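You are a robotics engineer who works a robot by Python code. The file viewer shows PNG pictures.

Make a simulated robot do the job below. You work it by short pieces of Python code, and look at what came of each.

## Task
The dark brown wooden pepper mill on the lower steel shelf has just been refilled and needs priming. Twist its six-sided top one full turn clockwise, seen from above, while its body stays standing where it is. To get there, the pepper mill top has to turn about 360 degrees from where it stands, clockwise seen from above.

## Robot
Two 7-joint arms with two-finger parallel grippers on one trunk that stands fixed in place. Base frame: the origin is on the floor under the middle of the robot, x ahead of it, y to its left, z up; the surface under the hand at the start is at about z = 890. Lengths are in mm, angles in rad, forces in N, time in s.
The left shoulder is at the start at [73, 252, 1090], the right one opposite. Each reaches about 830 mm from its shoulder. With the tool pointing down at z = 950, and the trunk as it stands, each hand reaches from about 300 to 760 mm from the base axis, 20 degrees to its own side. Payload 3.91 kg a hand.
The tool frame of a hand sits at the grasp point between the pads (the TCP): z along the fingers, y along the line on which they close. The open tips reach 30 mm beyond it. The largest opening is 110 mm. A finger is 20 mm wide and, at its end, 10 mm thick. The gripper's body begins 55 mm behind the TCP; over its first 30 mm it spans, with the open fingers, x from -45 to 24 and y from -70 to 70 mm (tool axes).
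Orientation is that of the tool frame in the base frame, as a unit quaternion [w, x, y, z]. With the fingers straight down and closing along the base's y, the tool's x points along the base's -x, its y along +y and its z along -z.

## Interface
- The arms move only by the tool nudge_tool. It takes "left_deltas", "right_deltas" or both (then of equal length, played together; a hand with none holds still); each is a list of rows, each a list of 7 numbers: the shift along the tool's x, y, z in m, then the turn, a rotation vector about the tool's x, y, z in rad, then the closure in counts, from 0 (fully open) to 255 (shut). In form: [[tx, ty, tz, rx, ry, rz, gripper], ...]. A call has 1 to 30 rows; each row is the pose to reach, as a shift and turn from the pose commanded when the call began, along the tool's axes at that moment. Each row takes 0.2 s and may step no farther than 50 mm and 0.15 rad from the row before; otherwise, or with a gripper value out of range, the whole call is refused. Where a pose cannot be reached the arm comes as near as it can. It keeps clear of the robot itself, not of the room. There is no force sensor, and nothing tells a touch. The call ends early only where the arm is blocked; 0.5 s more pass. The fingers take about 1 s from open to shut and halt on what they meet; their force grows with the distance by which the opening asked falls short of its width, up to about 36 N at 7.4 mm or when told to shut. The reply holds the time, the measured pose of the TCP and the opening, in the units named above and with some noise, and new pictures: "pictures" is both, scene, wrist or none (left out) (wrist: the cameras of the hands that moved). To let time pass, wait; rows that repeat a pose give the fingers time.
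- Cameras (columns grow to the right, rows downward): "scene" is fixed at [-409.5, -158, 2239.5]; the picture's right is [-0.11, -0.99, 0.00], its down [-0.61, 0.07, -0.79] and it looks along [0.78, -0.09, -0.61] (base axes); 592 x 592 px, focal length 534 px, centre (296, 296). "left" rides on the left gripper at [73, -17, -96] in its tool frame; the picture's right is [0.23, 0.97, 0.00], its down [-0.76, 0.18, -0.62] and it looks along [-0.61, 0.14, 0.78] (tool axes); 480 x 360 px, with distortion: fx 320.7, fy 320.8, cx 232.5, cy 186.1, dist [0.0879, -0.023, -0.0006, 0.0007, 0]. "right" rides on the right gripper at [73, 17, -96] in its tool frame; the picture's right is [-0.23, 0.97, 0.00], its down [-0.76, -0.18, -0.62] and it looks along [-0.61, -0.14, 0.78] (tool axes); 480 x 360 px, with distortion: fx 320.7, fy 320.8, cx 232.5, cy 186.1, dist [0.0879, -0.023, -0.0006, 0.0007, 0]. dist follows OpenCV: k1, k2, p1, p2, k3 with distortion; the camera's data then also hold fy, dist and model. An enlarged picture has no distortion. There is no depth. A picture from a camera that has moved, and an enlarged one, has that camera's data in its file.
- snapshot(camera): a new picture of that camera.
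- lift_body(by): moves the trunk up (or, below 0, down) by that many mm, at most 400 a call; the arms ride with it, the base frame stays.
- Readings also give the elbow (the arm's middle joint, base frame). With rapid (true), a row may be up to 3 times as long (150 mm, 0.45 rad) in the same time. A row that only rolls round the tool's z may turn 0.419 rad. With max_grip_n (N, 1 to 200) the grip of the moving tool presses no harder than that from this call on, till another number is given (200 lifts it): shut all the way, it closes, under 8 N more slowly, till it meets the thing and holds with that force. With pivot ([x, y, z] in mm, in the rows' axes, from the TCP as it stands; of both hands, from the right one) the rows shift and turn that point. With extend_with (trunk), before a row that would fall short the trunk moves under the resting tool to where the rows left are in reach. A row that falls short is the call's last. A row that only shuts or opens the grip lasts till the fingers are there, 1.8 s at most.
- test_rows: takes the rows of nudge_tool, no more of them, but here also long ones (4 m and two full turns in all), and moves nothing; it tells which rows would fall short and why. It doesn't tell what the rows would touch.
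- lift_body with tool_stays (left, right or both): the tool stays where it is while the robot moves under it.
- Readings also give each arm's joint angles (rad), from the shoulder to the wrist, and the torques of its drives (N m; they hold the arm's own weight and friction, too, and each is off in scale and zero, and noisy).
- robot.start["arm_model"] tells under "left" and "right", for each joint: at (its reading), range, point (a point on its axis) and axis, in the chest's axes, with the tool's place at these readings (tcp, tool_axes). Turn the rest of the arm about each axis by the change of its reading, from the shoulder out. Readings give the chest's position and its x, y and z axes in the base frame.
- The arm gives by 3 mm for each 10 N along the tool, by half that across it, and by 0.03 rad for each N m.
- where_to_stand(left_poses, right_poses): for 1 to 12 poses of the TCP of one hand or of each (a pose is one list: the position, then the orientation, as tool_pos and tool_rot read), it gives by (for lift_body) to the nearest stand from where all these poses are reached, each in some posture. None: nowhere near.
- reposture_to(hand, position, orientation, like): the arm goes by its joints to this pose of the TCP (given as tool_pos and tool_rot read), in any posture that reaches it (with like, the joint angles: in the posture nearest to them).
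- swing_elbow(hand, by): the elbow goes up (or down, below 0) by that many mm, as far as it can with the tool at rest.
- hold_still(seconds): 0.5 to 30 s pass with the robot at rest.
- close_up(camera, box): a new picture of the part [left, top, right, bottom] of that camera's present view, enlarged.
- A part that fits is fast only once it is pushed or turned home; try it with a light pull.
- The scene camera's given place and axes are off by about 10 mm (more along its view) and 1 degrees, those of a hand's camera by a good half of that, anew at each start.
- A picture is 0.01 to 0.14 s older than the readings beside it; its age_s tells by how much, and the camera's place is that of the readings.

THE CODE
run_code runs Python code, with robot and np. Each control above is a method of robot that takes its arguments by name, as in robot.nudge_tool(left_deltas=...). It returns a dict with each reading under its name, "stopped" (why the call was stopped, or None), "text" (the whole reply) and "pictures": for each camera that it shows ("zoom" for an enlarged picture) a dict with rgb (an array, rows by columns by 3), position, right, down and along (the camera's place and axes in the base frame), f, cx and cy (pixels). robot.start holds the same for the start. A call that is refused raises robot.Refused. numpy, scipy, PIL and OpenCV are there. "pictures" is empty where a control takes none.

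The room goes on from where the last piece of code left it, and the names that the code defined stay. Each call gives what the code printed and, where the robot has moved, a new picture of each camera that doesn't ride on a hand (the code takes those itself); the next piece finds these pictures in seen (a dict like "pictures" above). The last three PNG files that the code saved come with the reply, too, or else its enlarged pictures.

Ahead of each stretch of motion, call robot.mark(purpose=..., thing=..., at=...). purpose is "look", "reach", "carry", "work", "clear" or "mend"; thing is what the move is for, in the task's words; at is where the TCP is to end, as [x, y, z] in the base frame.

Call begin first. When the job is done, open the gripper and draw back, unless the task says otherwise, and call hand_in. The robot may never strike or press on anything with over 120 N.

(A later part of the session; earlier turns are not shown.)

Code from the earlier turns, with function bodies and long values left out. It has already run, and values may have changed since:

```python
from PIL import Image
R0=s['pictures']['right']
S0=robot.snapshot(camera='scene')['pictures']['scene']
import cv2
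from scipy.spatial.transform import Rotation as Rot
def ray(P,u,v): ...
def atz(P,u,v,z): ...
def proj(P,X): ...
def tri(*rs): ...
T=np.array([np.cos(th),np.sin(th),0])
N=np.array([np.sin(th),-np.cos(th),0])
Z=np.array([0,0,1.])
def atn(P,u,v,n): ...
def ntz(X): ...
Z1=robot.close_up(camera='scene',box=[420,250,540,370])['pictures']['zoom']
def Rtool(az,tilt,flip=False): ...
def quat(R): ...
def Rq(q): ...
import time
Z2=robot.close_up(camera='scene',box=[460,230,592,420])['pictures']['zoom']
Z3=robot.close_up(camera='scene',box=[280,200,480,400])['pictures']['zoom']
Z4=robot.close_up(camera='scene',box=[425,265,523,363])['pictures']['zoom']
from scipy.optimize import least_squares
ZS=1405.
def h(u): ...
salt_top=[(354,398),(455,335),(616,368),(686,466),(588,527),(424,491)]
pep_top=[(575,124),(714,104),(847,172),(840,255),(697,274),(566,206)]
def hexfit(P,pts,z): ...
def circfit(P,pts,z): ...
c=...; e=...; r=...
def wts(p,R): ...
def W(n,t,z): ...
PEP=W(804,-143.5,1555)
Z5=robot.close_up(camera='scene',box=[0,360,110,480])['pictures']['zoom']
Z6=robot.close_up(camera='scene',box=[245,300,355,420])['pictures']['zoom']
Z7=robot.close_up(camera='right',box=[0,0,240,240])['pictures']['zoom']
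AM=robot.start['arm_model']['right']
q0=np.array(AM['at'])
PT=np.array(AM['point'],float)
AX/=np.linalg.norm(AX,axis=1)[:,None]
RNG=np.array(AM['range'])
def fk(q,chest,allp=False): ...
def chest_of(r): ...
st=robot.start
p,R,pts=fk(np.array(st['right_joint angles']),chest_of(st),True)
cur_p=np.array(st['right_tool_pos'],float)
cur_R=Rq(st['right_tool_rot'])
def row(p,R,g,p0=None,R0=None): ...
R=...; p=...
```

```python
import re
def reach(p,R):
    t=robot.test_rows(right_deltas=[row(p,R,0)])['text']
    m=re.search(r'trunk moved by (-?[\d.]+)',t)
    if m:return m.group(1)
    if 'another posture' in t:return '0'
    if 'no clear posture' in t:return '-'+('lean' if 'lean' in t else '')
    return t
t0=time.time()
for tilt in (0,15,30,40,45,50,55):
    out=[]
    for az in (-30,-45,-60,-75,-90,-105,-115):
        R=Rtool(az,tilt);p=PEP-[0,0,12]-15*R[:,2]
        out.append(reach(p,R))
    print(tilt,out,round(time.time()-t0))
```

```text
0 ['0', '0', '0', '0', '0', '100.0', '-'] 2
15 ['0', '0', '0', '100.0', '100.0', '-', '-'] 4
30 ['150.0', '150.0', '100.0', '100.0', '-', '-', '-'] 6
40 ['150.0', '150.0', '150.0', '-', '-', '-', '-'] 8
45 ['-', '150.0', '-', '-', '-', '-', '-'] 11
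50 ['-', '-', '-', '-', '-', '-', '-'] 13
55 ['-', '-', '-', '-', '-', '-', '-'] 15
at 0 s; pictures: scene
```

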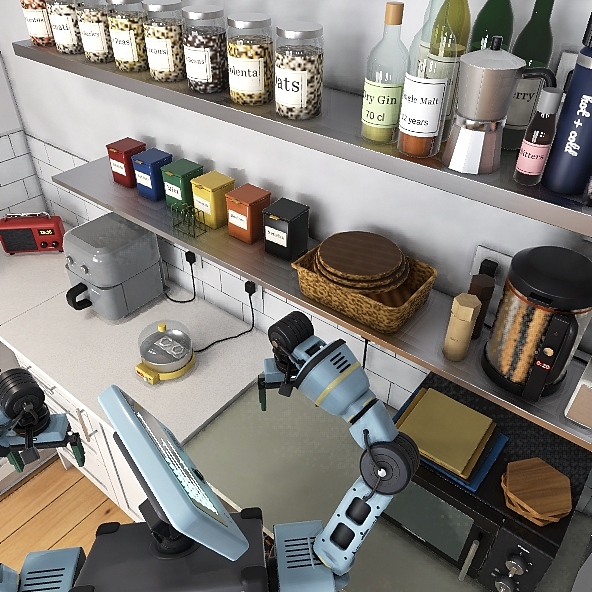

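```python
SH=np.array([72.1,-253.2,1089.8])
def lvl(p,R):
    s=reach(p,R)
    try:return float(s)
    except:return 999
res={}
t0=time.time()
for el,az in ((40,-25),(60,-25),(85,-25)):
    R=Rtool(az,-el)
    for L in (0,50,100,150):
        lo,hi=780,1020
        for _ in range(6):
            m=(lo+hi)/2
            if lvl(SH+m*R[:,2],R)<=L:lo=m
            else:hi=m
        res[el,L]=SH+(lo+hi)/2*R[:,2]
        print(el,L,(lo+hi)/2)
for L in (0,50,100,150):
    r0=np.mean([np.linalg.norm(res[e,0]-SH) for e in (40,60,85)])
    r=least_squares(lambda x:[np.linalg.norm(res[e,L]-[x[0],SH[1],x[1]])-r0 for e in (40,60,85)],[72,1090]);print(L,r.x,r.fun)
print(time.time()-t0)
```

```text
40 0 834.375
40 50 860.625
40 100 875.625
40 150 875.625
60 0 826.875
60 50 826.875
60 100 909.375
60 150 931.875
85 0 781.875
85 50 815.625
85 100 890.625
85 150 984.375
0 [ 141.766 1059.905] [-6.116 10.292 -5.029]
50 [ 138.345 1083.655] [ 5.83  -9.822  4.844]
100 [  98.715 1170.901] [-7.932 13.014 -6.388]
150 [  20.286 1266.525] [ 0.915 -1.464  0.711]
27.076265573501587
at 0 s; pictures: scene
```

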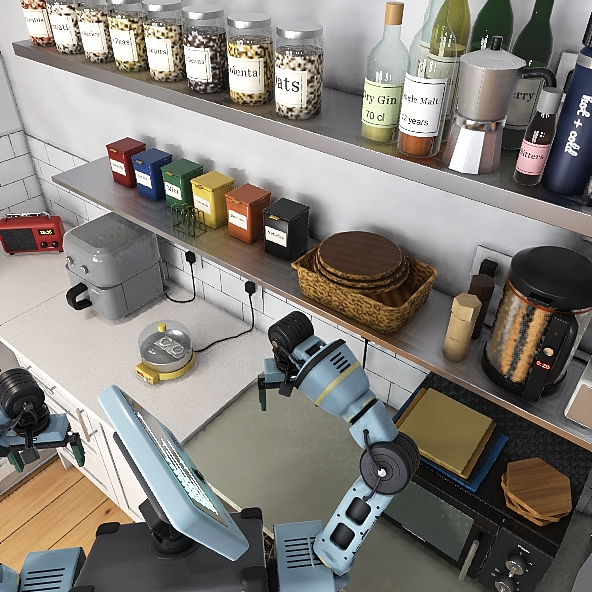

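```python
robot.mark(purpose='reach',thing='salt mill standing in front of the pepper mill',at=[371,-252,1443])
r=robot.lift_body(by=120);print(r['text'])
last=r
CH=chest_of(r)
p,R,pts=fk(np.array(r['right_joint angles']),CH,True);print(p,R,pts)
```

```text
t: 2.0
left_tool_pos: [285.9, 252.7, 1420.9]
left_tool_rot: [-0.003, 0.0, 1.0, 0.0]
left_finger_gap: 110.4
left_joint angles: [0.136, 2.419, 0.977, 1.712, -0.546, 1.93, -2.281]
left_joint torques: [7.37, 5.73, 4.2, -5.26, 0.09, 0.09, -0.01]
left_elbow: [92.5, 452.7, 1478.9]
right_tool_pos: [372.1, -251.6, 1441.9]
right_tool_rot: [-0.002, 0.001, 1.0, -0.001]
right_finger_gap: 110.1
right_joint angles: [-0.068, 2.562, 1.014, 1.377, -0.667, 1.983, -2.44]
right_joint torques: [12.16, 5.06, 5.41, -4.5, 0.13, 0.1, -0.03]
right_elbow: [151.5, -414.2, 1488.5]
trunk travel left (down, up): [-474.0, 40.0]
chest position: [17.6, -0.1, 1224.4]
chest axes: [[0.9586, 0.0, -0.2847], [0.0, 1.0, -0.0001], [0.2847, 0.0001, 0.9586]]
[ 373.556 -252.007 1440.881] [[-1.     0.001 -0.003]
 [ 0.001  1.    -0.002]
 [ 0.003 -0.002 -1.   ]] [[  36.772 -182.1   1218.724]
 [  36.772 -252.1   1218.731]
 [  65.885 -306.729 1297.026]
 [ 153.694 -413.037 1487.192]
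 [ 227.428 -375.136 1547.874]
 [ 373.98  -251.578 1630.903]
 [ 373.821 -251.702 1575.903]]
at 2 s; pictures: scene
```

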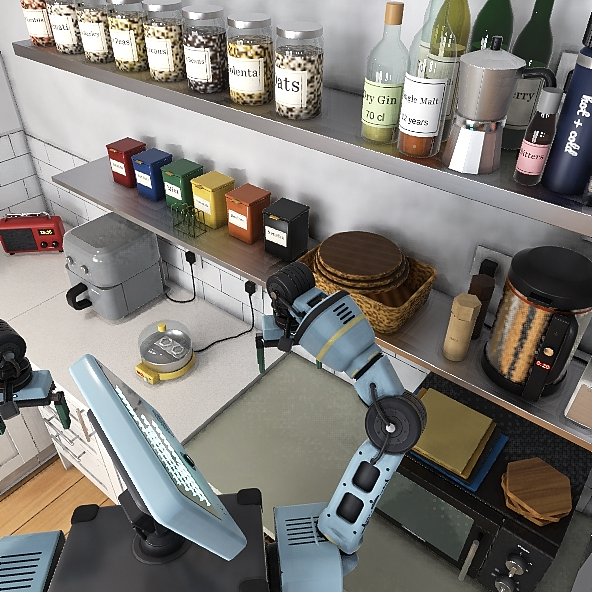

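```python
R1=robot.snapshot(camera='right')['pictures']['right']
Image.fromarray(R1['rgb']).resize((960,720),Image.LANCZOS).save('a.png')
Z8=robot.close_up(camera='scene',box=[370,360,520,510])['pictures']['zoom']
Image.fromarray((255*(Z8['rgb']/255.)**0.7).astype(np.uint8)).resize((1184,1184),Image.LANCZOS).save('b.png')
def ik(p,R,qi,w=0.02,qref=None,m=0.03):
    qref=qi if qref is None else qref
    def f(q):
        a,B=fk(q,CH)
        return np.r_[(a-p)/100,3*Rot.from_matrix(B.T@R).as_rotvec(),w*(q-qref)]
    r=least_squares(f,np.clip(qi,RNG[:,0]+m+1e-3,RNG[:,1]-m-1e-3),bounds=(RNG[:,0]+m,RNG[:,1]-m))
    return r.x,np.linalg.norm(r.fun[:3])*100,np.linalg.norm(r.fun[3:6])/3
rng=np.random.default_rng(0)
for az in (-55,-100):
    R=Rtool(az,8);p=PEP-[0,0,17]-12*R[:,2]
    sols=[]
    for k in range(30):
        q,e,er=ik(p,R,rng.uniform(RNG[:,0],RNG[:,1]),w=0.003)
        if e<1 and er<0.01: sols.append(q)
    print(az)
    for q in sorted(sols,key=lambda q:q[2]):print(q,ntz(fk(q,CH,True)[2][3]))
```

```text
-55
[ 2.272  1.082 -0.943  1.365 -2.832  1.561  0.545] [ 512.862 -244.351 1306.058]
[ 2.272  1.082 -0.943  1.365 -2.832  1.561  0.545] [ 512.862 -244.352 1306.058]
[ 2.272  1.082 -0.943  1.365 -2.832  1.561  0.545] [ 512.863 -244.351 1306.056]
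[ 2.086  0.984 -0.604  1.365  0.138 -1.594 -2.74 ] [ 525.294 -211.349 1287.264]
[ 1.95   0.786 -0.215  1.365 -0.138 -1.594 -2.972] [ 533.678 -151.302 1269.641]
[ 1.95   0.786 -0.215  1.365 -0.138 -1.594 -2.972] [ 533.678 -151.302 1269.641]
[ 0.304  2.536 -0.036  1.365 -1.854  0.864  1.228] [ 355.729 -270.559 1492.067]
[ 1.929  0.651 -0.022  1.365  2.832  1.561  0.027] [ 531.42  -111.544 1267.066]
[ 0.288  2.372  0.19   1.365  1.128 -1.029 -1.991] [ 384.498 -294.128 1461.719]
[ 1.953  0.452  0.229  1.365 -0.55  -1.471  2.972] [ 517.745  -55.15  1275.535]
[ 1.953  0.452  0.229  1.365 -0.55  -1.471  2.972] [ 517.744  -55.15  1275.536]
[ 1.953  0.452  0.229  1.365 -0.55  -1.471  2.972] [ 517.744  -55.149 1275.536]
[ 1.964  0.412  0.277  1.365  2.546  1.448 -0.206] [ 513.605  -44.605 1278.979]
[ 0.238  2.258  0.382  1.365 -2.13   1.141  1.081] [ 406.996 -303.776 1436.864]
[ 2.03   0.256  0.477  1.365  2.36   1.332 -0.349] [ 491.885   -4.98  1299.014]
[ 0.198  2.205  0.491  1.365 -2.188  1.194  1.043] [ 418.318 -306.099 1424.014]
[ 0.167  2.174  0.564  1.365 -2.224  1.225  1.019] [ 425.2   -306.698 1416.097]
[ 0.133  2.147  0.634  1.365  0.884 -1.253 -2.146] [ 431.505 -306.723 1408.757]
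[ 2.312 -0.053  1.008  1.365 -1.202 -0.954  2.524] [ 417.191   47.437 1378.908]
[ 2.314 -0.055  1.012  1.365 -1.204 -0.951  2.523] [ 416.66    47.518 1379.513]
[-0.091  2.044  1.028  1.365 -2.417  1.371  0.878] [ 459.781 -299.998 1375.043]
[ 2.365 -0.084  1.093  1.365  1.88   0.891 -0.646] [ 405.306   48.336 1392.612]
[-0.351  2.002  1.421  1.365 -2.551  1.451  0.774] [ 480.417 -287.032 1349.365]
[ 2.63  -0.16   1.487  1.366  1.587  0.6   -0.716] [ 355.65    30.416 1452.659]
-100
[ 2.619  0.671 -1.928  0.686 -2.831  1.776  1.05 ] [ 482.02  -137.642 1402.58 ]
[ 2.618  0.671 -1.927  0.686 -2.832  1.776  1.05 ] [ 482.07  -137.631 1402.504]
[ 2.37   0.668 -1.192  0.686  2.832  1.776  0.835] [ 502.017 -117.258 1364.342]
[ 2.369  0.668 -1.191  0.686 -0.311 -1.776 -2.307] [ 502.058 -117.207 1364.245]
[ 2.246  0.602 -0.766  0.686  2.463  1.714  0.719] [ 506.441  -94.291 1346.624]
[ 2.226  0.583 -0.681  0.686 -0.755 -1.697 -2.443] [ 506.529  -88.846 1343.752]
[ 2.205  0.558 -0.581  0.686  2.296  1.673  0.676] [ 506.2    -82.019 1340.809]
[2.153 0.309 0.205 0.686 1.542 1.415 0.582] [ 487.183  -23.21  1337.942]
[2.154 0.304 0.22  0.686 1.527 1.41  0.583] [ 486.565  -22.198 1338.301]
[2.162 0.275 0.308 0.686 1.437 1.377 0.586] [ 482.64   -16.216 1340.796]
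[2.187 0.217 0.483 0.686 1.254 1.311 0.601] [ 474.105   -5.558 1347.405]
[2.208 0.183 0.598 0.686 1.131 1.271 0.618] [ 468.151    0.312 1352.803]
[2.228 0.156 0.691 0.686 1.03  1.239 0.635] [ 463.177    4.367 1357.735]
[-0.398  2.536  0.786  0.687  0.679 -1.715 -1.975] [ 464.776 -136.837 1426.301]
[-0.398  2.536  0.787  0.686 -2.463  1.715  1.166] [ 464.802 -136.792 1426.264]
[-0.398  2.535  0.787  0.687  0.678 -1.715 -1.976] [ 464.821 -136.838 1426.243]
[2.27  0.114 0.858 0.686 0.846 1.188 0.675] [ 454.205    9.825 1367.564]
[ 2.35   0.062  1.133  0.687 -2.61  -1.122 -2.379] [ 439.846   13.604 1385.764]
[-0.772  2.473  1.95   0.687  2.832  1.776  0.835] [ 502.023 -117.288 1364.36 ]
[-0.871  2.52   2.278  0.687 -0.593 -1.733 -2.397] [ 506.031 -100.289 1350.2  ]
[ 2.756  0.144  2.404  0.687  2.181 -1.219 -1.906] [ 408.172  -45.842 1459.95 ]
at 2 s; pictures: a.png, b.png
```

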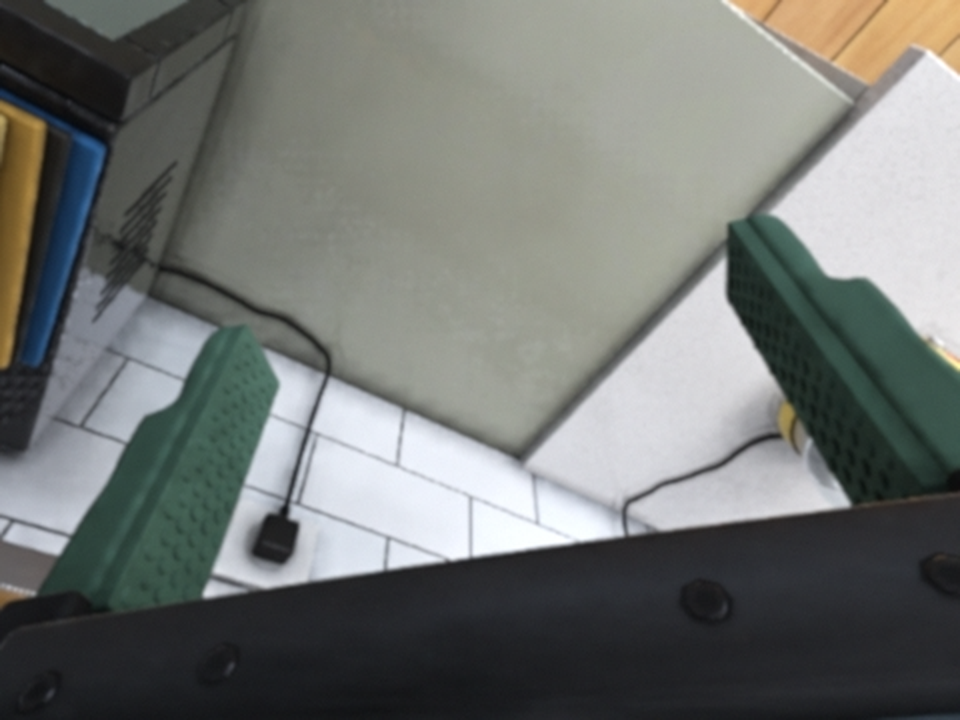

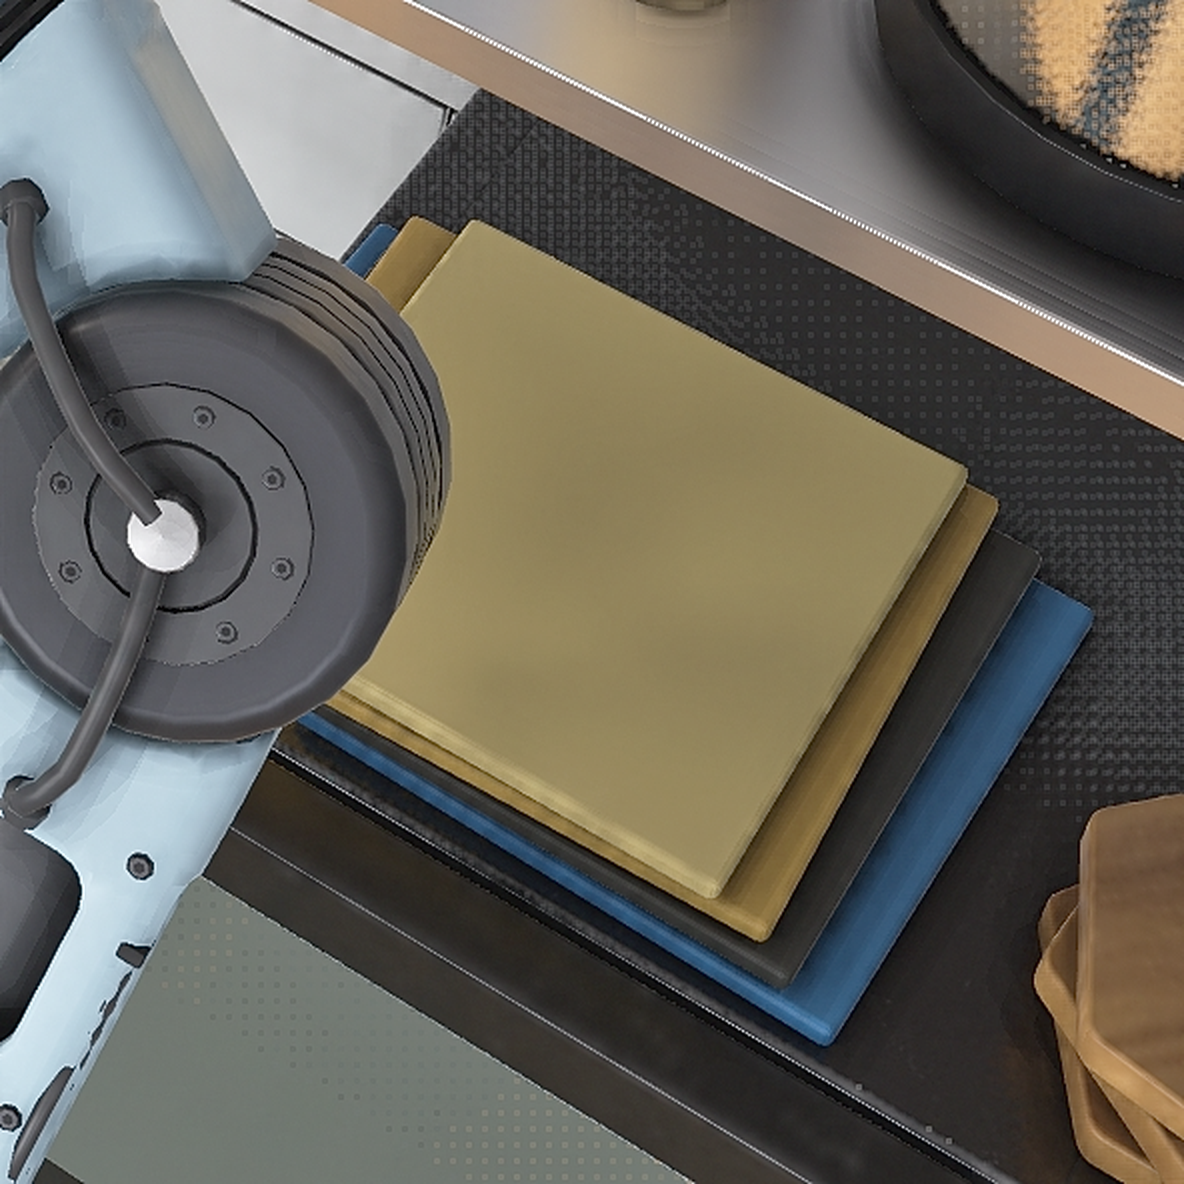

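```python
for nm,a,b in (('blue',(38,366),(385,226)),('ochre',(5,368),(412,217))):
    X,e=tri(ray(R1,*h(a)),ray(Z8,*h(b)));print(nm,ntz(X),e)
X,e=tri(ray(R1,*h((106,143))),ray(R0,11.5,91.5));print('blue front left',ntz(X),e)
X,e=tri(ray(R1,*h((519,456))),ray(R0,262,261));print('table corner',ntz(X),e)
print('mw bottom',ntz(atz(R1,*h((150,293)),890)),ntz(atz(R0,88,12,890)))
for z in (1180,1200,1220):
    print(z,[ntz(atz(Z8,*h(p),z)) for p in [(470,220),(965,468),(712,885),(350,682)]])
S1=robot.close_up(camera='scene',box=[240,240,540,592])['pictures']['zoom']
im=cv2.resize(S1['rgb'],None,fx=2,fy=2,interpolation=cv2.INTER_CUBIC).copy()
p,R,pts=fk(np.array(last['right_joint angles']),CH,True)
def dot(im,P,X,c=(255,0,0),s=2,r=4):
    u=(proj(P,X)+0.5)*s-0.5;cv2.circle(im,(int(round(u[0])),int(round(u[1]))),r,c,-1)
el,wr=pts[3],pts[5];d=(el-wr)/np.linalg.norm(el-wr)
for s in range(0,320,50):dot(im,S1,wr+s*d)
for s in np.linspace(0,1,7):dot(im,S1,pts[1]+s*(el-pts[1]),(0,255,0))
for y in (-70,-50,50,70):
    for x in (-45,24):
        for z in (-55,-85):dot(im,S1,p+R@[x,y,z],(255,255,0),r=3)
dot(im,S1,p+R@[73,17,-96],(255,0,255))
print('mm per px at wrist',(wr-S1['position'])@S1['along']/S1['f']/2,'elbow',(el-S1['position'])@S1['along']/S1['f']/2)
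Image.fromarray(im).save('a.png')
```

```text
blue [ 777.759  -61.692 1175.144] [np.float64(2.180595609239332), np.float64(2.180595609239256)]
ochre [ 768.981  -73.165 1194.812] [np.float64(2.2485165128830458), np.float64(2.2485165128829907)]
blue front left [ 723.609 -129.003  940.901] [np.float64(6.293030911222318), np.float64(6.293030911222357)]
table corner [907.228 457.848 889.077] [np.float64(0.649934334472477), np.float64(0.6499343344724706)]
mw bottom [907.958 -59.319 890.   ] [571.718 -80.527 890.   ]
1180 [array([ 796.215,  -83.43 , 1180.   ]), array([ 797.872, -254.461, 1180.   ]), array([ 607.821, -255.737, 1180.   ]), array([ 605.984, -140.464, 1180.   ])]
1200 [array([ 777.789,  -89.413, 1200.   ]), array([ 779.414, -257.215, 1200.   ]), array([ 592.951, -258.467, 1200.   ]), array([ 591.149, -145.37 , 1200.   ])]
1220 [array([ 759.362,  -95.395, 1220.   ]), array([ 760.956, -259.969, 1220.   ]), array([ 578.08 , -261.197, 1220.   ]), array([ 576.313, -150.275, 1220.   ])]
mm per px at wrist 0.5549484776580144 elbow 0.5162202102611879
at 2 s; pictures: a.png
```

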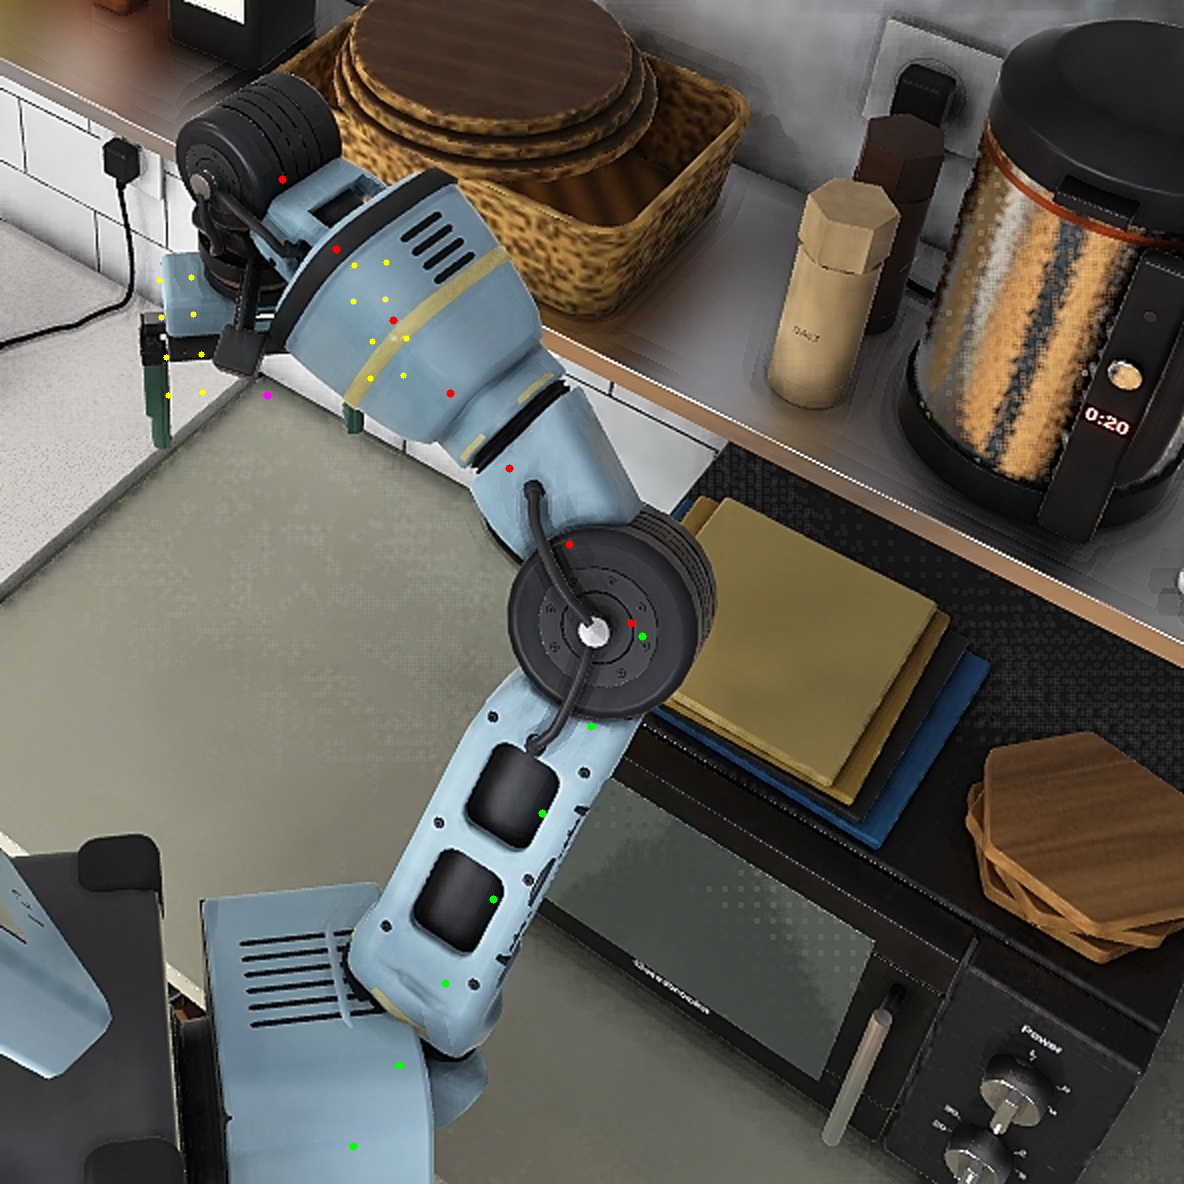

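```python
ZA=robot.close_up(camera='scene',box=[240,255,360,385])['pictures']['zoom']
ZB=robot.close_up(camera='scene',box=[0,320,120,440])['pictures']['zoom']
def toolpose(r,s='right'): return np.array(r[s+'_tool_pos'],float),Rq(r[s+'_tool_rot'])
for P,s,nm in ((ZA,'right','a.png'),(ZB,'left','b.png')):
    im=cv2.resize(P['rgb'],None,fx=2,fy=2,interpolation=cv2.INTER_CUBIC).copy()
    p,R=toolpose(last,s)
    for x,y,z in ((0,60,30),(0,-60,30),(0,0,-190),(73,17 if s=='right' else -17,-96)):
        dot(im,P,p+R@[x,y,z]);print(s,(x,y,z),(proj(P,p+R@[x,y,z])+.5)*2)
    Image.fromarray(im).save(nm)
```

```text
right (0, 60, 30) [ 312.834 1121.337]
right (0, -60, 30) [ 825.948 1077.868]
right (0, 0, -190) [569.855 347.43 ]
right (73, 17, -96) [528.671 934.246]
left (0, 60, 30) [ 104.898 1192.527]
left (0, -60, 30) [ 741.364 1134.328]
left (0, 0, -190) [ 49.355 347.477]
left (73, -17, -96) [ 202.923 1037.049]
at 2 s; pictures: a.png, b.png
```

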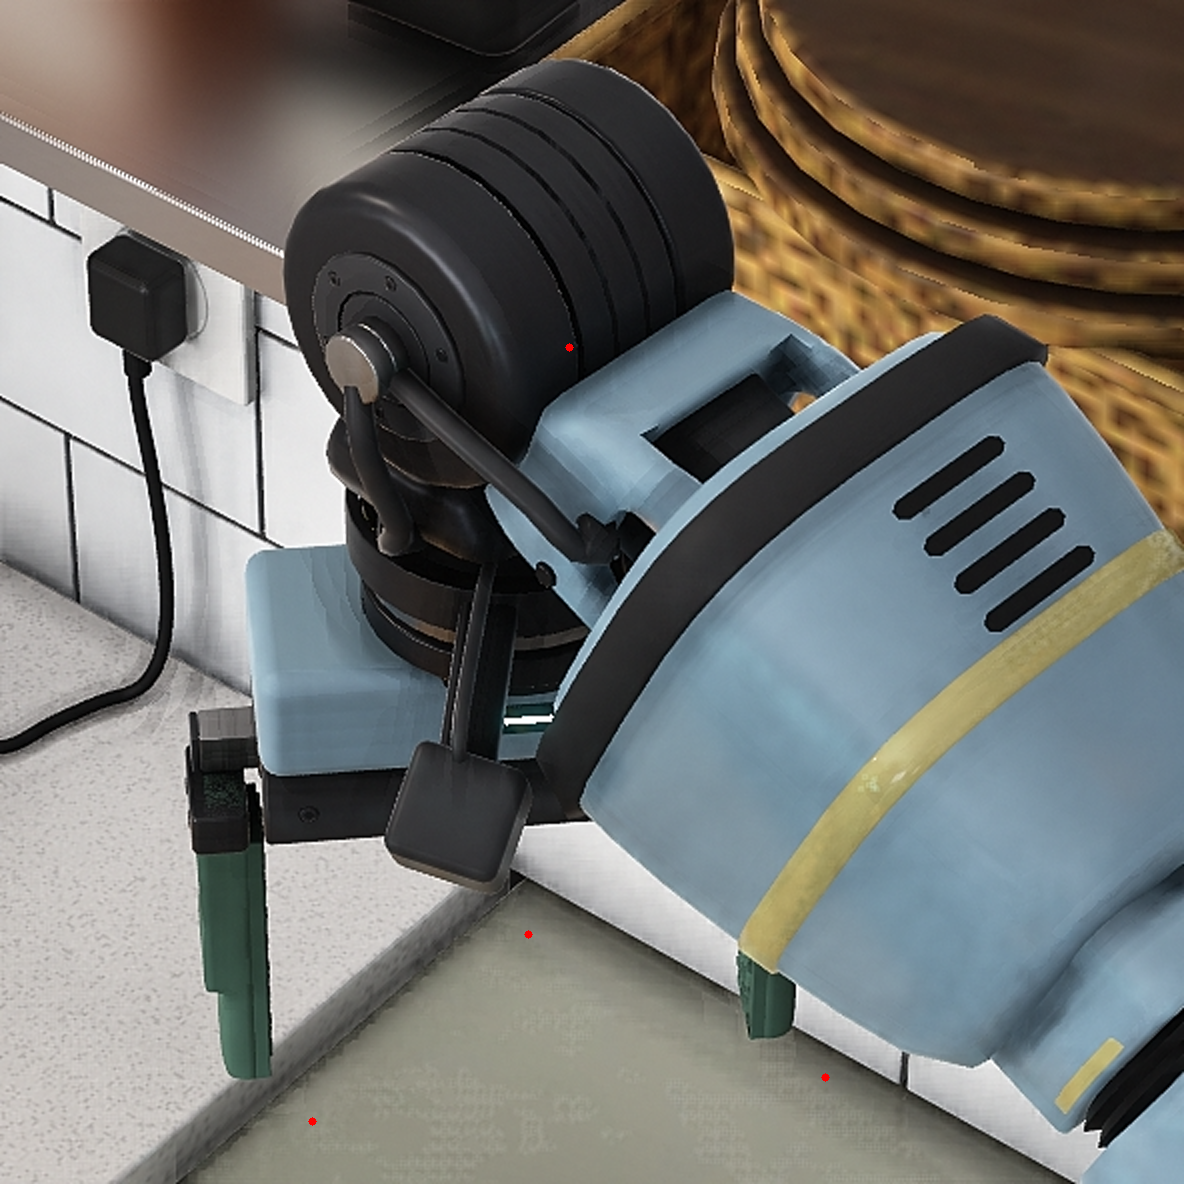

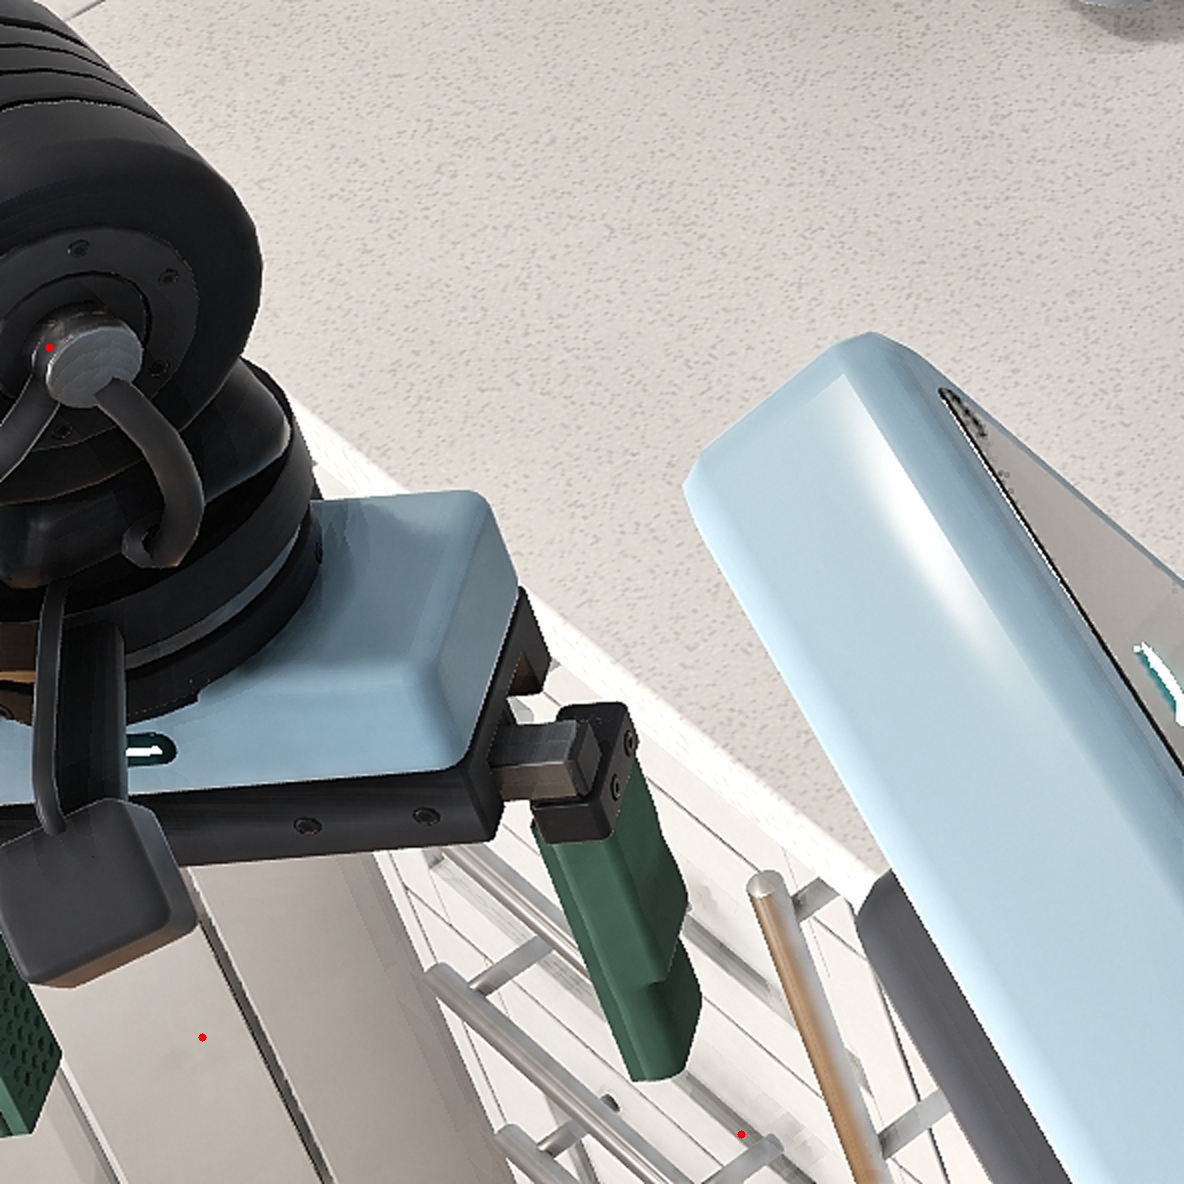

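```python
def tp(r,s,v): 
    p,R=toolpose(r,s);return p+R@np.array(v,float)
CAL=[(ZA,h((248,1056)),tp(last,'right',(0,60,30))),(ZA,h((770,1016)),tp(last,'right',(0,-60,30))),(ZA,h((510,262)),tp(last,'right',(0,0,-190))),
     (ZB,h((662,1058)),tp(last,'left',(0,-60,30))),(Z6,(118,538),tp(st,'right',(0,60,30))),(Z5,(404,516),tp(st,'left',(0,-60,30))),(Z5,(100,544),tp(st,'left',(0,60,30)))]
def corr(P,x):
    Q=dict(P);Rm=Rot.from_rotvec(x[3:6]).as_matrix()
    Q['position']=np.array(P['position'])+x[:3]
    for k in('right','down','along'):Q[k]=Rm@np.array(P[k])
    return Q
def f(x):
    r=[]
    for P,u,X in CAL:r+=list((proj(corr(P,x),X)-u)/P['f']*1100/1.5)
    return np.r_[r,x[:3]/10,x[3:]/0.015]
s=least_squares(f,np.zeros(6),x_scale=[10,10,10,.01,.01,.01]);XS=s.x;print(XS[:3],np.degrees(XS[3:]),s.fun)
C=lambda P:corr(P,XS)
a=atz(C(S0),105/2,357/2,1380);b=atz(C(S0),592,875/2,1380);print('dir',np.degrees(np.arctan2(*(a-b)[[1,0]])))
a=atz(C(S0),27/2,87/2,1800);b=atz(C(S0),592,437/2,1800);print('dir',np.degrees(np.arctan2(*(a-b)[[1,0]])))
for nm,a,b in (('blue',(38,366),(385,226)),('ochre',(5,368),(412,217))):
    X,e=tri(ray(R1,*h(a)),ray(C(Z8),*h(b)));print(nm,ntz(X),e)
for w in (907,917):
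    zs=atn(C(Z1),110,212,w)[2];print('wall',w,'shelf z',zs,'upper',ntz(atn(C(S0),660/2,175/2,w)))
    c,r,e=circfit(C(Z4),[(212,1055),(230,1100),(290,1145),(380,1165),(450,1150),(490,1115)],zs);print('salt base',c,ntz(c),r)
    zt=atn(C(Z4),*h(np.mean(salt_top,0)),c@N)[2]
    for pts in (salt_top,pep_top):
        a,b,c=hexfit(C(Z4),pts,zt);print(ntz(a),b.mean(),c)
    c,r,e=circfit(C(Z2),[(492,830),(510,890),(560,945),(640,995),(740,1028),(900,1035),(980,1005),(1020,950)],zs);print('kettle base',ntz(c),r)
    print('front',ntz(atz(C(Z2),*h((0,750)),zs)),ntz(atz(C(Z2),*h((830,1183)),zs)))
```

```text
[ -6.017  -3.855 -13.433] [-0.42   0.131 -0.22 ] [ 0.612 -0.162 -0.419 -0.427  0.043  1.377 -0.561 -0.312  0.61  -0.919 -0.623  0.138  0.48   0.296 -0.602 -0.386 -1.343 -0.488  0.152 -0.256]
dir 45.56243091348633
dir 44.5791582645542
blue [ 806.027  -71.266 1142.726] [np.float64(2.7793890987234504), np.float64(2.7793890987230374)]
ochre [ 795.139  -83.344 1165.029] [np.float64(2.8578365014039337), np.float64(2.857836501403799)]
wall 907 shelf z 1391.997752916916 upper [ 907.     332.65  1832.687]
salt base [ 397.36  -621.328 1391.998] [ 719.482 -162.139 1391.998] 25.537151775138394
[ 719.683 -162.371 1542.857] 27.057748717803804 [  65.24     3.082  -57.226 -117.242 -176.469  122.425]
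[ 806.416 -159.786 1542.857] 27.11547510718241 [  36.585  -25.192  -85.78  -143.955  154.394   95.029]
kettle base [ 774.555 -295.472 1391.998] 89.72024036436318
front [ 655.677  -65.825 1391.998] [ 644.521 -367.824 1391.998]
wall 917 shelf z 1384.3352049066218 upper [ 917.     339.449 1829.073]
salt base [ 404.828 -625.549 1384.335] [ 727.76  -159.886 1384.335] 25.7717602090084
[ 727.962 -160.121 1536.581] 27.30632679405085 [  65.24     3.082  -57.226 -117.242 -176.469  122.425]
[ 815.491 -157.512 1536.581] 27.364583512651233 [  36.585  -25.192  -85.78  -143.955  154.394   95.029]
kettle base [ 783.338 -294.444 1384.335] 90.54449536282846
front [ 663.368  -62.688 1384.335] [ 652.109 -367.461 1384.335]
at 2 s; pictures: none, as the robot has not moved
```

```python
PEP=W(808,-159,1541);SALT=W(721,-162,1541)
qn=np.array(last['right_joint angles'])
def family(p,R,n=40,seed=0):
    rng=np.random.default_rng(seed);S=[]
    for k in range(n):
        qi=rng.uniform(RNG[:,0],RNG[:,1]);qi[0]=rng.uniform(-1,1);qi[1]=rng.uniform(1.5,2.5)
        q,e,er=ik(p,R,qi,w=0.003)
        if e<1 and er<0.01 and q[0]<1.5: S.append(q)
    for q in sorted(S,key=lambda q:(q[5]>0,q[2])):print(q,ntz(fk(q,CH,True)[2][3]))
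    return S
print('look');S=family(W(570,-160,1540),Rtool(-45,0),24)
print('salt');S=family(W(712,-162,1480),Rtool(-45,0),24)
print('park');S=family(W(630,-170,1270),Rtool(-45,0),24)
```

```text
look
[ 1.036  2.536 -0.059  2.117  1.219 -1.069 -1.855] [ 221.765 -403.936 1438.964]
[ 1.036  2.536 -0.059  2.117  1.219 -1.069 -1.855] [ 221.765 -403.937 1438.964]
[ 1.036  2.536 -0.059  2.117  1.219 -1.069 -1.855] [ 221.766 -403.936 1438.965]
[ 1.036  2.536 -0.059  2.117  1.219 -1.069 -1.855] [ 221.766 -403.936 1438.965]
[ 1.036  2.536 -0.059  2.117  1.219 -1.069 -1.855] [ 221.766 -403.935 1438.965]
[ 1.036  2.536 -0.059  2.117  1.219 -1.069 -1.855] [ 221.766 -403.935 1438.965]
[ 0.691  1.886  0.69   2.117  0.917 -1.71  -2.203] [ 403.163 -392.435 1339.531]
[ 0.536  1.841  0.879  2.117  0.877 -1.763 -2.246] [ 418.509 -382.971 1331.269]
[-0.057  1.787  1.553  2.117  0.771 -1.881 -2.359] [ 452.169 -355.454 1313.27 ]
[ 1.036  2.536 -0.059  2.117 -1.922  1.068  1.287] [ 221.775 -403.923 1438.979]
[ 1.037  2.372  0.046  2.117 -1.978  1.231  1.216] [ 265.051 -416.643 1414.984]
[ 0.922  2.04   0.361  2.117 -2.126  1.554  1.046] [ 357.578 -411.624 1364.251]
[ 0.276  1.802  1.18   2.117 -2.315  1.823  0.841] [ 435.877 -370.053 1321.98 ]
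[ 0.213  1.797  1.251  2.117 -2.326  1.835  0.83 ] [ 439.259 -367.235 1320.172]
salt
[ 0.718  2.536 -0.329  1.939  0.833 -0.744 -1.487] [ 281.334 -354.14  1474.176]
[ 0.718  2.536 -0.329  1.939  0.833 -0.744 -1.487] [ 281.335 -354.139 1474.176]
[ 0.718  2.536 -0.329  1.939  0.833 -0.744 -1.487] [ 281.333 -354.14  1474.175]
[ 0.718  2.536 -0.329  1.939  0.833 -0.744 -1.487] [ 281.334 -354.14  1474.176]
[ 0.718  2.536 -0.329  1.939  0.833 -0.744 -1.487] [ 281.335 -354.139 1474.176]
[ 0.718  2.536 -0.329  1.939  0.833 -0.744 -1.487] [ 281.335 -354.138 1474.176]
[ 0.718  2.536 -0.329  1.939  0.833 -0.744 -1.487] [ 281.334 -354.139 1474.176]
[ 0.733  2.501 -0.309  1.939  0.837 -0.773 -1.525] [ 287.124 -360.794 1466.924]
[ 0.829  2.205 -0.144  1.939  0.814 -1.014 -1.808] [ 341.015 -397.881 1400.158]
[ 0.718  2.536 -0.329  1.939 -2.309  0.744  1.655] [ 281.342 -354.128 1474.183]
[ 0.718  2.536 -0.329  1.939 -2.309  0.744  1.655] [ 281.342 -354.128 1474.183]
[ 0.861  1.958  0.019  1.939 -2.397  1.202  1.123] [ 389.424 -402.528 1341.047]
[ 0.025  1.64   1.111  1.939 -2.551  1.433  0.823] [ 454.024 -369.846 1263.285]
[-0.059  1.637  1.199  1.939 -2.554  1.437  0.817] [ 455.085 -368.87  1262.021]
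park
at 2 s; pictures: none, as the robot has not moved
```

```python
def best(p,R,qi=np.array([0.8,2.0,0.3,2.0,0.9,-1.4,-2.0])):
    q,e,er=ik(p,R,qi,w=0.004)
    P=fk(q,CH,True)[2]
    return f'{q} e={e:.0f},{er:.2f} elbow {ntz(P[3]).round()} wrist {ntz(P[5]).round()}'
for n,t,z in ((650,-140,1275),(690,-140,1275),(650,-230,1275),(690,-230,1275),(650,-480,1290),(620,40,990),(680,80,990)):
    for az in (-25,-45,-65):
        print(n,t,z,az,best(W(n,t,z),Rtool(az,0)))
```

```text
650 -140 1275 -25 [ 0.134  0.86   0.962  2.437  0.586 -1.203 -2.671] e=0,0.00 elbow [ 383. -354. 1020.] wrist [ 471. -204. 1275.]
650 -140 1275 -45 [ 0.969  2.103 -0.69   2.483  0.232 -1.323 -1.282] e=2,0.00 elbow [ 357. -419. 1352.] wrist [ 462. -139. 1276.]
650 -140 1275 -65 [ 0.563  1.849 -0.189  2.412  0.295 -1.891 -1.427] e=0,0.00 elbow [ 433. -378. 1309.] wrist [ 472.  -74. 1275.]
690 -140 1275 -25 [ 0.141  0.918  0.903  2.301  0.569 -1.097 -2.669] e=0,0.00 elbow [ 393. -358. 1035.] wrist [ 511. -204. 1275.]
690 -140 1275 -45 [ 0.92   2.046 -0.666  2.353  0.205 -1.251 -1.309] e=0,0.00 elbow [ 374. -413. 1342.] wrist [ 500. -139. 1275.]
690 -140 1275 -65 [ 0.494  1.798 -0.131  2.277  0.24  -1.793 -1.484] e=0,0.00 elbow [ 442. -374. 1294.] wrist [ 512.  -74. 1275.]
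650 -230 1275 -25 [ 1.765  2.361 -1.331  2.334  0.339 -0.431 -1.758] e=0,0.00 elbow [ 231. -485. 1246.] wrist [ 471. -294. 1275.]
650 -230 1275 -45 [ 1.338  2.319 -1.097  2.454  0.133 -0.989 -1.308] e=0,0.00 elbow [ 265. -461. 1334.] wrist [ 460. -229. 1275.]
650 -230 1275 -65 [ 0.979  2.202 -0.779  2.45   0.311 -1.527 -1.223] e=0,0.00 elbow [ 332. -422. 1371.] wrist [ 472. -164. 1275.]
690 -230 1275 -25 [ 0.03   0.825  1.22   2.206  0.875 -1.051 -2.972] e=0,0.00 elbow [ 359. -371. 1018.] wrist [ 511. -294. 1275.]
690 -230 1275 -45 [ 1.254  2.24  -1.053  2.321  0.114 -0.949 -1.288] e=0,0.00 elbow [ 296. -452. 1337.] wrist [ 500. -229. 1275.]
690 -230 1275 -65 [ 0.914  2.137 -0.739  2.312  0.289 -1.465 -1.249] e=0,0.00 elbow [ 354. -415. 1363.] wrist [ 512. -164. 1275.]
650 -480 1290 -25 [ 1.797  2.536 -1.384  1.899  1.514 -0.099 -2.972] e=42,0.21 elbow [ 172. -485. 1240.] wrist [ 477. -468. 1282.]
650 -480 1290 -45 [ 2.057  2.536 -1.328  1.904  1.206 -0.406 -2.845] e=0,0.00 elbow [ 174. -483. 1175.] wrist [ 460. -479. 1290.]
650 -480 1290 -65 [ 1.763  2.531 -1.341  2.062  0.294 -0.692 -1.753] e=0,0.00 elbow [ 174. -485. 1250.] wrist [ 472. -414. 1290.]
620 40 990 -25 [ 0.327  1.037 -0.587  2.164 -0.767 -1.237 -1.481] e=0,0.00 elbow [ 422. -329. 1036.] wrist [441. -24. 990.]
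620 40 990 -45 [ 0.56   0.874 -0.764  2.081 -0.771 -1.653 -1.596] e=0,0.00 elbow [ 432. -267. 1003.] wrist [430.  41. 990.]
620 40 990 -65 [ 0.725  0.707 -0.832  1.907 -0.816 -1.977 -1.664] e=0,0.00 elbow [ 437. -203.  985.] wrist [442. 106. 990.]
680 80 990 -25 [ 0.51   0.92  -0.587  1.94  -0.704 -1.08  -1.551] e=0,0.00 elbow [ 433. -284. 1015.] wrist [501.  16. 990.]
680 80 990 -45 [ 0.72   0.792 -0.772  1.843 -0.714 -1.511 -1.597] e=0,0.00 elbow [ 447. -224. 1002.] wrist [490.  81. 990.]
680 80 990 -65 [ 0.911  0.655 -0.901  1.642 -0.706 -1.86  -1.591] e=0,0.00 elbow [ 459. -159. 1003.] wrist [502. 146. 990.]
at 2 s; pictures: none, as the robot has not moved
```

```python
def armpts(q):
    p,R,P=fk(q,CH,True)
    el,wr,sh=P[3],P[5],P[1];d=(el-wr)/np.linalg.norm(el-wr)
    a=np.cross(d,[0.3,0.2,0.9]);a/=np.linalg.norm(a);b=np.cross(d,a)
    out={}
    ang=np.linspace(0,2*np.pi,24,endpoint=False)
    fa=[]
    for s,r in ((45,40),(62,66),(80,66),(100,63),(125,57),(165,46),(200,35),(250,38)):
        fa+=[wr+s*d+r*(np.cos(t)*a+np.sin(t)*b) for t in ang]
    out['forearm']=np.array(fa)
    sph=np.array([[np.cos(t)*np.cos(e),np.sin(t)*np.cos(e),np.sin(e)] for t in ang[::2] for e in np.linspace(-1.3,1.3,7)])
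    out['wrist']=wr+50*sph;out['elbow']=el+68*sph
    hb=[[x,y,z] for x in(-24,0,24) for y in np.linspace(-52,52,5) for z in(-55,-75,-95)]+[[-45,y,z] for y in(-30,0,30) for z in(-55,-85,-110)]
    hb+=[[40*np.cos(t),40*np.sin(t),z] for t in ang[::2] for z in(-100,-125,-150)]+[[73+x,17+y,-100+z] for x in(-18,18) for y in(-18,18) for z in(-18,14)]
    out['hand']=p+np.array(hb)@R.T
    return p,R,out
pl=W(590,-160,1560);Rl=Rtool(-45,5)
qA,e,_=ik(pl,Rl,np.array([0.8,2.1,0.3,2.0,1.0,-1.5,-2.1]),w=0.004);qB=qA+[0,0,0,0,-np.pi,-2*qA[5],np.pi]
for nm,qt in (('A',qA),('B',qB)):
    print(nm,qt,e)
    for s in np.linspace(0,1,11):
        q=qn+s*(qt-qn);p,R,o=armpts(q)
        tips=p+np.array([[0,70,30],[0,-70,30]])@R.T
        allp=np.vstack([tips]+list(o.values()))
        print(round(s,1),ntz(p).round(),'z',R[:,2].round(2),'x',R[:,0].round(2),'max n',(allp@N).max().round(),'max z',allp[:,2].max().round(),'max y',allp[:,1].max().round())
```

```text
A [ 0.833  2.131  0.39   1.952  1.131 -1.49  -2.143] 0.0001062966828529987
0.0 [ 443.   84. 1441.] z [-0. -0. -1.] x [-1.  0.  0.] max n 499.0 max z 1679.0 max y -182.0
0.1 [ 417.  122. 1460.] z [ 0.17  0.33 -0.93] x [-0.98  0.04 -0.17] max n 494.0 max z 1684.0 max y -131.0
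0.2 [ 395.  152. 1503.] z [ 0.33  0.62 -0.71] x [-0.94  0.17 -0.28] max n 488.0 max z 1687.0 max y -97.0
0.3 [ 383.  164. 1564.] z [ 0.45  0.8  -0.39] x [-0.89  0.36 -0.29] max n 483.0 max z 1687.0 max y -95.0
0.4 [ 390.  155. 1630.] z [ 0.56  0.83 -0.03] x [-0.81  0.55 -0.19] max n 477.0 max z 1698.0 max y -130.0
0.5 [ 417.  123. 1688.] z [0.66 0.69 0.3 ] x [-0.73  0.69  0.01] max n 473.0 max z 1764.0 max y -170.0
0.6 [ 461.   73. 1723.] z [0.74 0.42 0.52] x [-0.62  0.73  0.29] max n 497.0 max z 1795.0 max y -222.0
0.7 [ 511.   12. 1726.] z [0.8  0.08 0.59] x [-0.48  0.66  0.57] max n 546.0 max z 1784.0 max y -297.0
0.8 [ 557.  -51. 1695.] z [ 0.83 -0.27  0.49] x [-0.32  0.48  0.82] max n 599.0 max z 1739.0 max y -327.0
0.9 [ 586. -110. 1636.] z [ 0.81 -0.54  0.24] x [-0.14  0.22  0.97] max n 626.0 max z 1707.0 max y -337.0
1.0 [ 590. -160. 1560.] z [ 0.7  -0.7  -0.09] x [ 0.06 -0.06  1.  ] max n 620.0 max z 1661.0 max y -345.0
B [ 0.833  2.131  0.39   1.952 -2.01   1.49   0.999] 0.0001062966828529987
0.0 [ 443.   84. 1441.] z [-0. -0. -1.] x [-1.  0.  0.] max n 499.0 max z 1679.0 max y -182.0
0.1 [ 468.   61. 1449.] z [ 0.14 -0.09 -0.99] x [-0.9   0.41 -0.16] max n 512.0 max z 1684.0 max y -207.0
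0.2 [ 493.   36. 1459.] z [ 0.27 -0.18 -0.95] x [-0.62  0.72 -0.31] max n 520.0 max z 1687.0 max y -211.0
0.3 [ 516.   10. 1471.] z [ 0.38 -0.27 -0.89] x [-0.24  0.9  -0.37] max n 557.0 max z 1687.0 max y -230.0
0.4 [ 537.  -18. 1483.] z [ 0.47 -0.36 -0.8 ] x [ 0.17  0.93 -0.32] max n 597.0 max z 1684.0 max y -262.0
0.5 [ 554.  -46. 1496.] z [ 0.55 -0.45 -0.71] x [ 0.51  0.85 -0.14] max n 622.0 max z 1679.0 max y -287.0
0.6 [ 568.  -73. 1510.] z [ 0.61 -0.52 -0.6 ] x [0.72 0.68 0.13] max n 634.0 max z 1672.0 max y -302.0
0.7 [ 579.  -99. 1523.] z [ 0.65 -0.59 -0.48] x [0.76 0.48 0.43] max n 636.0 max z 1662.0 max y -316.0
0.8 [ 586. -122. 1536.] z [ 0.68 -0.64 -0.35] x [0.64 0.28 0.72] max n 632.0 max z 1664.0 max y -327.0
0.9 [ 590. -143. 1548.] z [ 0.7  -0.68 -0.22] x [0.39 0.1  0.92] max n 625.0 max z 1669.0 max y -337.0
1.0 [ 590. -160. 1560.] z [ 0.7  -0.7  -0.09] x [ 0.06 -0.06  1.  ] max n 620.0 max z 1661.0 max y -345.0
at 2 s; pictures: none, as the robot has not moved
```

```python
def track(path,q,w=0.01):
    out=[]
    for p,R in path:
        q,e,er=ik(p,R,q,w=w);out.append((q,e,er))
    return out
def lerp_path(keys,step=25,astep=6):
    path=[]
    for (a,b) in zip(keys[:-1],keys[1:]):
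        a=np.array(a,float);b=np.array(b,float)
        k=int(max(np.linalg.norm(b[:3]-a[:3])/step,np.abs(b[3:5]-a[3:5]).max()/astep,1)+.99)
        for s in np.arange(1,k+1)/k:
            c=a+s*(b-a);path.append((W(*c[:3]),Rtool(c[3],c[4])))
    return path
for tilt,tpark,azp in ((15,-215,-45),(20,-215,-45),(20,-190,-35),(25,-190,-45)):
    keys=[(570,-160,1560,-45,5),(712,-162,1482,-45,tilt),(610,-165,1495,-45,tilt),(610,tpark,1300,azp,tilt),(665,tpark,1270,azp,tilt)]
    path=lerp_path(keys,50)
    print(tilt,tpark,azp)
    for (p,R),(q,e,er) in list(zip(path,track(path,qB)))[3::2]:
        print('  ',ntz(p).round(),q,round(e,1),ntz(fk(q,CH,True)[2][3]).round())
```

```text
15 -215 -45
   [ 712. -162. 1482.] [ 0.662  2.002  0.275  1.775 -2.077  1.337  0.946] 0.0 [ 395. -385. 1366.]
   [ 644. -164. 1491.] [ 0.821  2.01   0.278  1.941 -2.016  1.503  0.977] 0.0 [ 377. -401. 1362.]
   [ 610. -175. 1456.] [ 1.066  1.9    0.139  2.128 -2.056  1.642  0.99 ] 0.0 [ 384. -416. 1319.]
   [ 610. -195. 1378.] [ 1.493  2.057 -0.487  2.332 -2.106  1.423  1.124] 0.0 [ 327. -454. 1295.]
   [ 610. -215. 1300.] [ 1.63   2.222 -0.884  2.481 -2.294  1.213  1.262] 0.0 [ 276. -474. 1279.]
   [ 665. -215. 1270.] [ 1.592  2.129 -1.032  2.354 -2.469  1.123  1.306] 0.0 [ 309. -466. 1274.]
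20 -215 -45
   [ 712. -162. 1482.] [ 0.615  2.045  0.31   1.71  -1.968  1.363  0.906] 0.0 [ 392. -378. 1379.]
   [ 644. -164. 1491.] [ 0.773  2.051  0.313  1.877 -1.915  1.524  0.95 ] 0.0 [ 372. -395. 1375.]
   [ 610. -175. 1456.] [ 0.989  1.94   0.204  2.069 -1.956  1.658  0.982] 0.0 [ 379. -414. 1334.]
   [ 610. -195. 1378.] [ 1.453  2.023 -0.413  2.28  -2.013  1.492  1.076] 0.0 [ 338. -449. 1297.]
   [ 610. -215. 1300.] [ 1.611  2.199 -0.822  2.439 -2.162  1.26   1.196] 0.0 [ 283. -472. 1282.]
   [ 665. -215. 1270.] [ 1.57   2.114 -0.966  2.318 -2.327  1.159  1.229] 0.0 [ 313. -463. 1278.]
20 -190 -35
   [ 712. -162. 1482.] [ 0.615  2.045  0.31   1.71  -1.968  1.363  0.906] 0.0 [ 392. -378. 1379.]
   [ 644. -164. 1491.] [ 0.773  2.051  0.313  1.877 -1.915  1.524  0.95 ] 0.0 [ 372. -395. 1375.]
   [ 610. -171. 1446.] [ 1.048  1.89   0.165  2.097 -1.966  1.658  0.955] 0.0 [ 386. -415. 1318.]
   [ 610. -184. 1349.] [ 1.548  2.104 -0.598  2.34  -1.99   1.278  1.048] 0.0 [ 312. -461. 1290.]
   [ 637. -190. 1285.] [ 1.62   2.163 -0.924  2.37  -2.172  1.05   1.094] 0.0 [ 296. -469. 1275.]
25 -190 -45
   [ 712. -162. 1482.] [ 0.566  2.083  0.342  1.639 -1.865  1.393  0.862] 0.0 [ 390. -370. 1392.]
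   [ 644. -164. 1491.] [ 0.726  2.087  0.344  1.81  -1.82   1.549  0.92 ] 0.0 [ 370. -389. 1388.]
   [ 610. -171. 1446.] [ 0.937  1.961  0.233  2.037 -1.878  1.68   0.99 ] 0.0 [ 378. -410. 1342.]
   [ 610. -184. 1349.] [ 1.404  2.027 -0.431  2.302 -1.971  1.497  1.129] 0.0 [ 340. -447. 1303.]
   [ 637. -190. 1285.] [ 1.46   2.085 -0.745  2.352 -2.146  1.304  1.228] 0.0 [ 325. -455. 1296.]
at 2 s; pictures: none, as the robot has not moved
```

```python
pl=W(570,-160,1565);Rl=Rtool(-45,6)
qB,e,_=ik(pl,Rl,qB,w=0.004);print(qB,e)
robot.mark(purpose='reach',thing='salt mill standing in front of the pepper mill',at=[float(v) for v in pl])
r=robot.reposture_to(hand='right',position=[float(v) for v in pl],orientation=quat(Rl),like=[float(v) for v in qB]);last=r
print(r['text'])
cur_p,cur_R=pl,Rl
V1=robot.snapshot(camera='right')['pictures']['right'];V1r=r
Image.fromarray(V1['rgb']).resize((960,720),Image.LANCZOS).save('a.png')
```

```text
[ 0.846  2.163  0.418  1.959 -1.951  1.528  0.999] 4.444370877316471e-05
t: 7.1
left_tool_pos: [284.0, 252.7, 1421.3]
left_tool_rot: [-0.001, 0.0, 1.0, 0.0]
left_finger_gap: 110.4
left_joint angles: [0.136, 2.419, 0.977, 1.714, -0.548, 1.929, -2.281]
left_joint torques: [6.99, 5.22, 3.94, -5.29, -0.03, -0.01, -0.03]
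left_elbow: [87.5, 453.6, 1480.9]
right_tool_pos: [292.0, -515.3, 1565.6]
right_tool_rot: [0.254, 0.686, -0.283, 0.621]
right_finger_gap: 110.1
right_joint angles: [0.963, 2.545, 0.028, 1.962, -1.728, 1.115, 1.122]
right_joint torques: [-0.61, 7.03, 4.66, -5.39, -0.87, -0.41, -0.04]
right_elbow: [-113.3, -438.2, 1454.8]
trunk travel left (down, up): [-474.0, 40.0]
chest position: [16.1, -0.3, 1225.4]
chest axes: [[0.9595, 0.0001, -0.2817], [0.0, 1.0, 0.0002], [0.2817, -0.0002, 0.9595]]
at 7 s; pictures: scene, a.png
```

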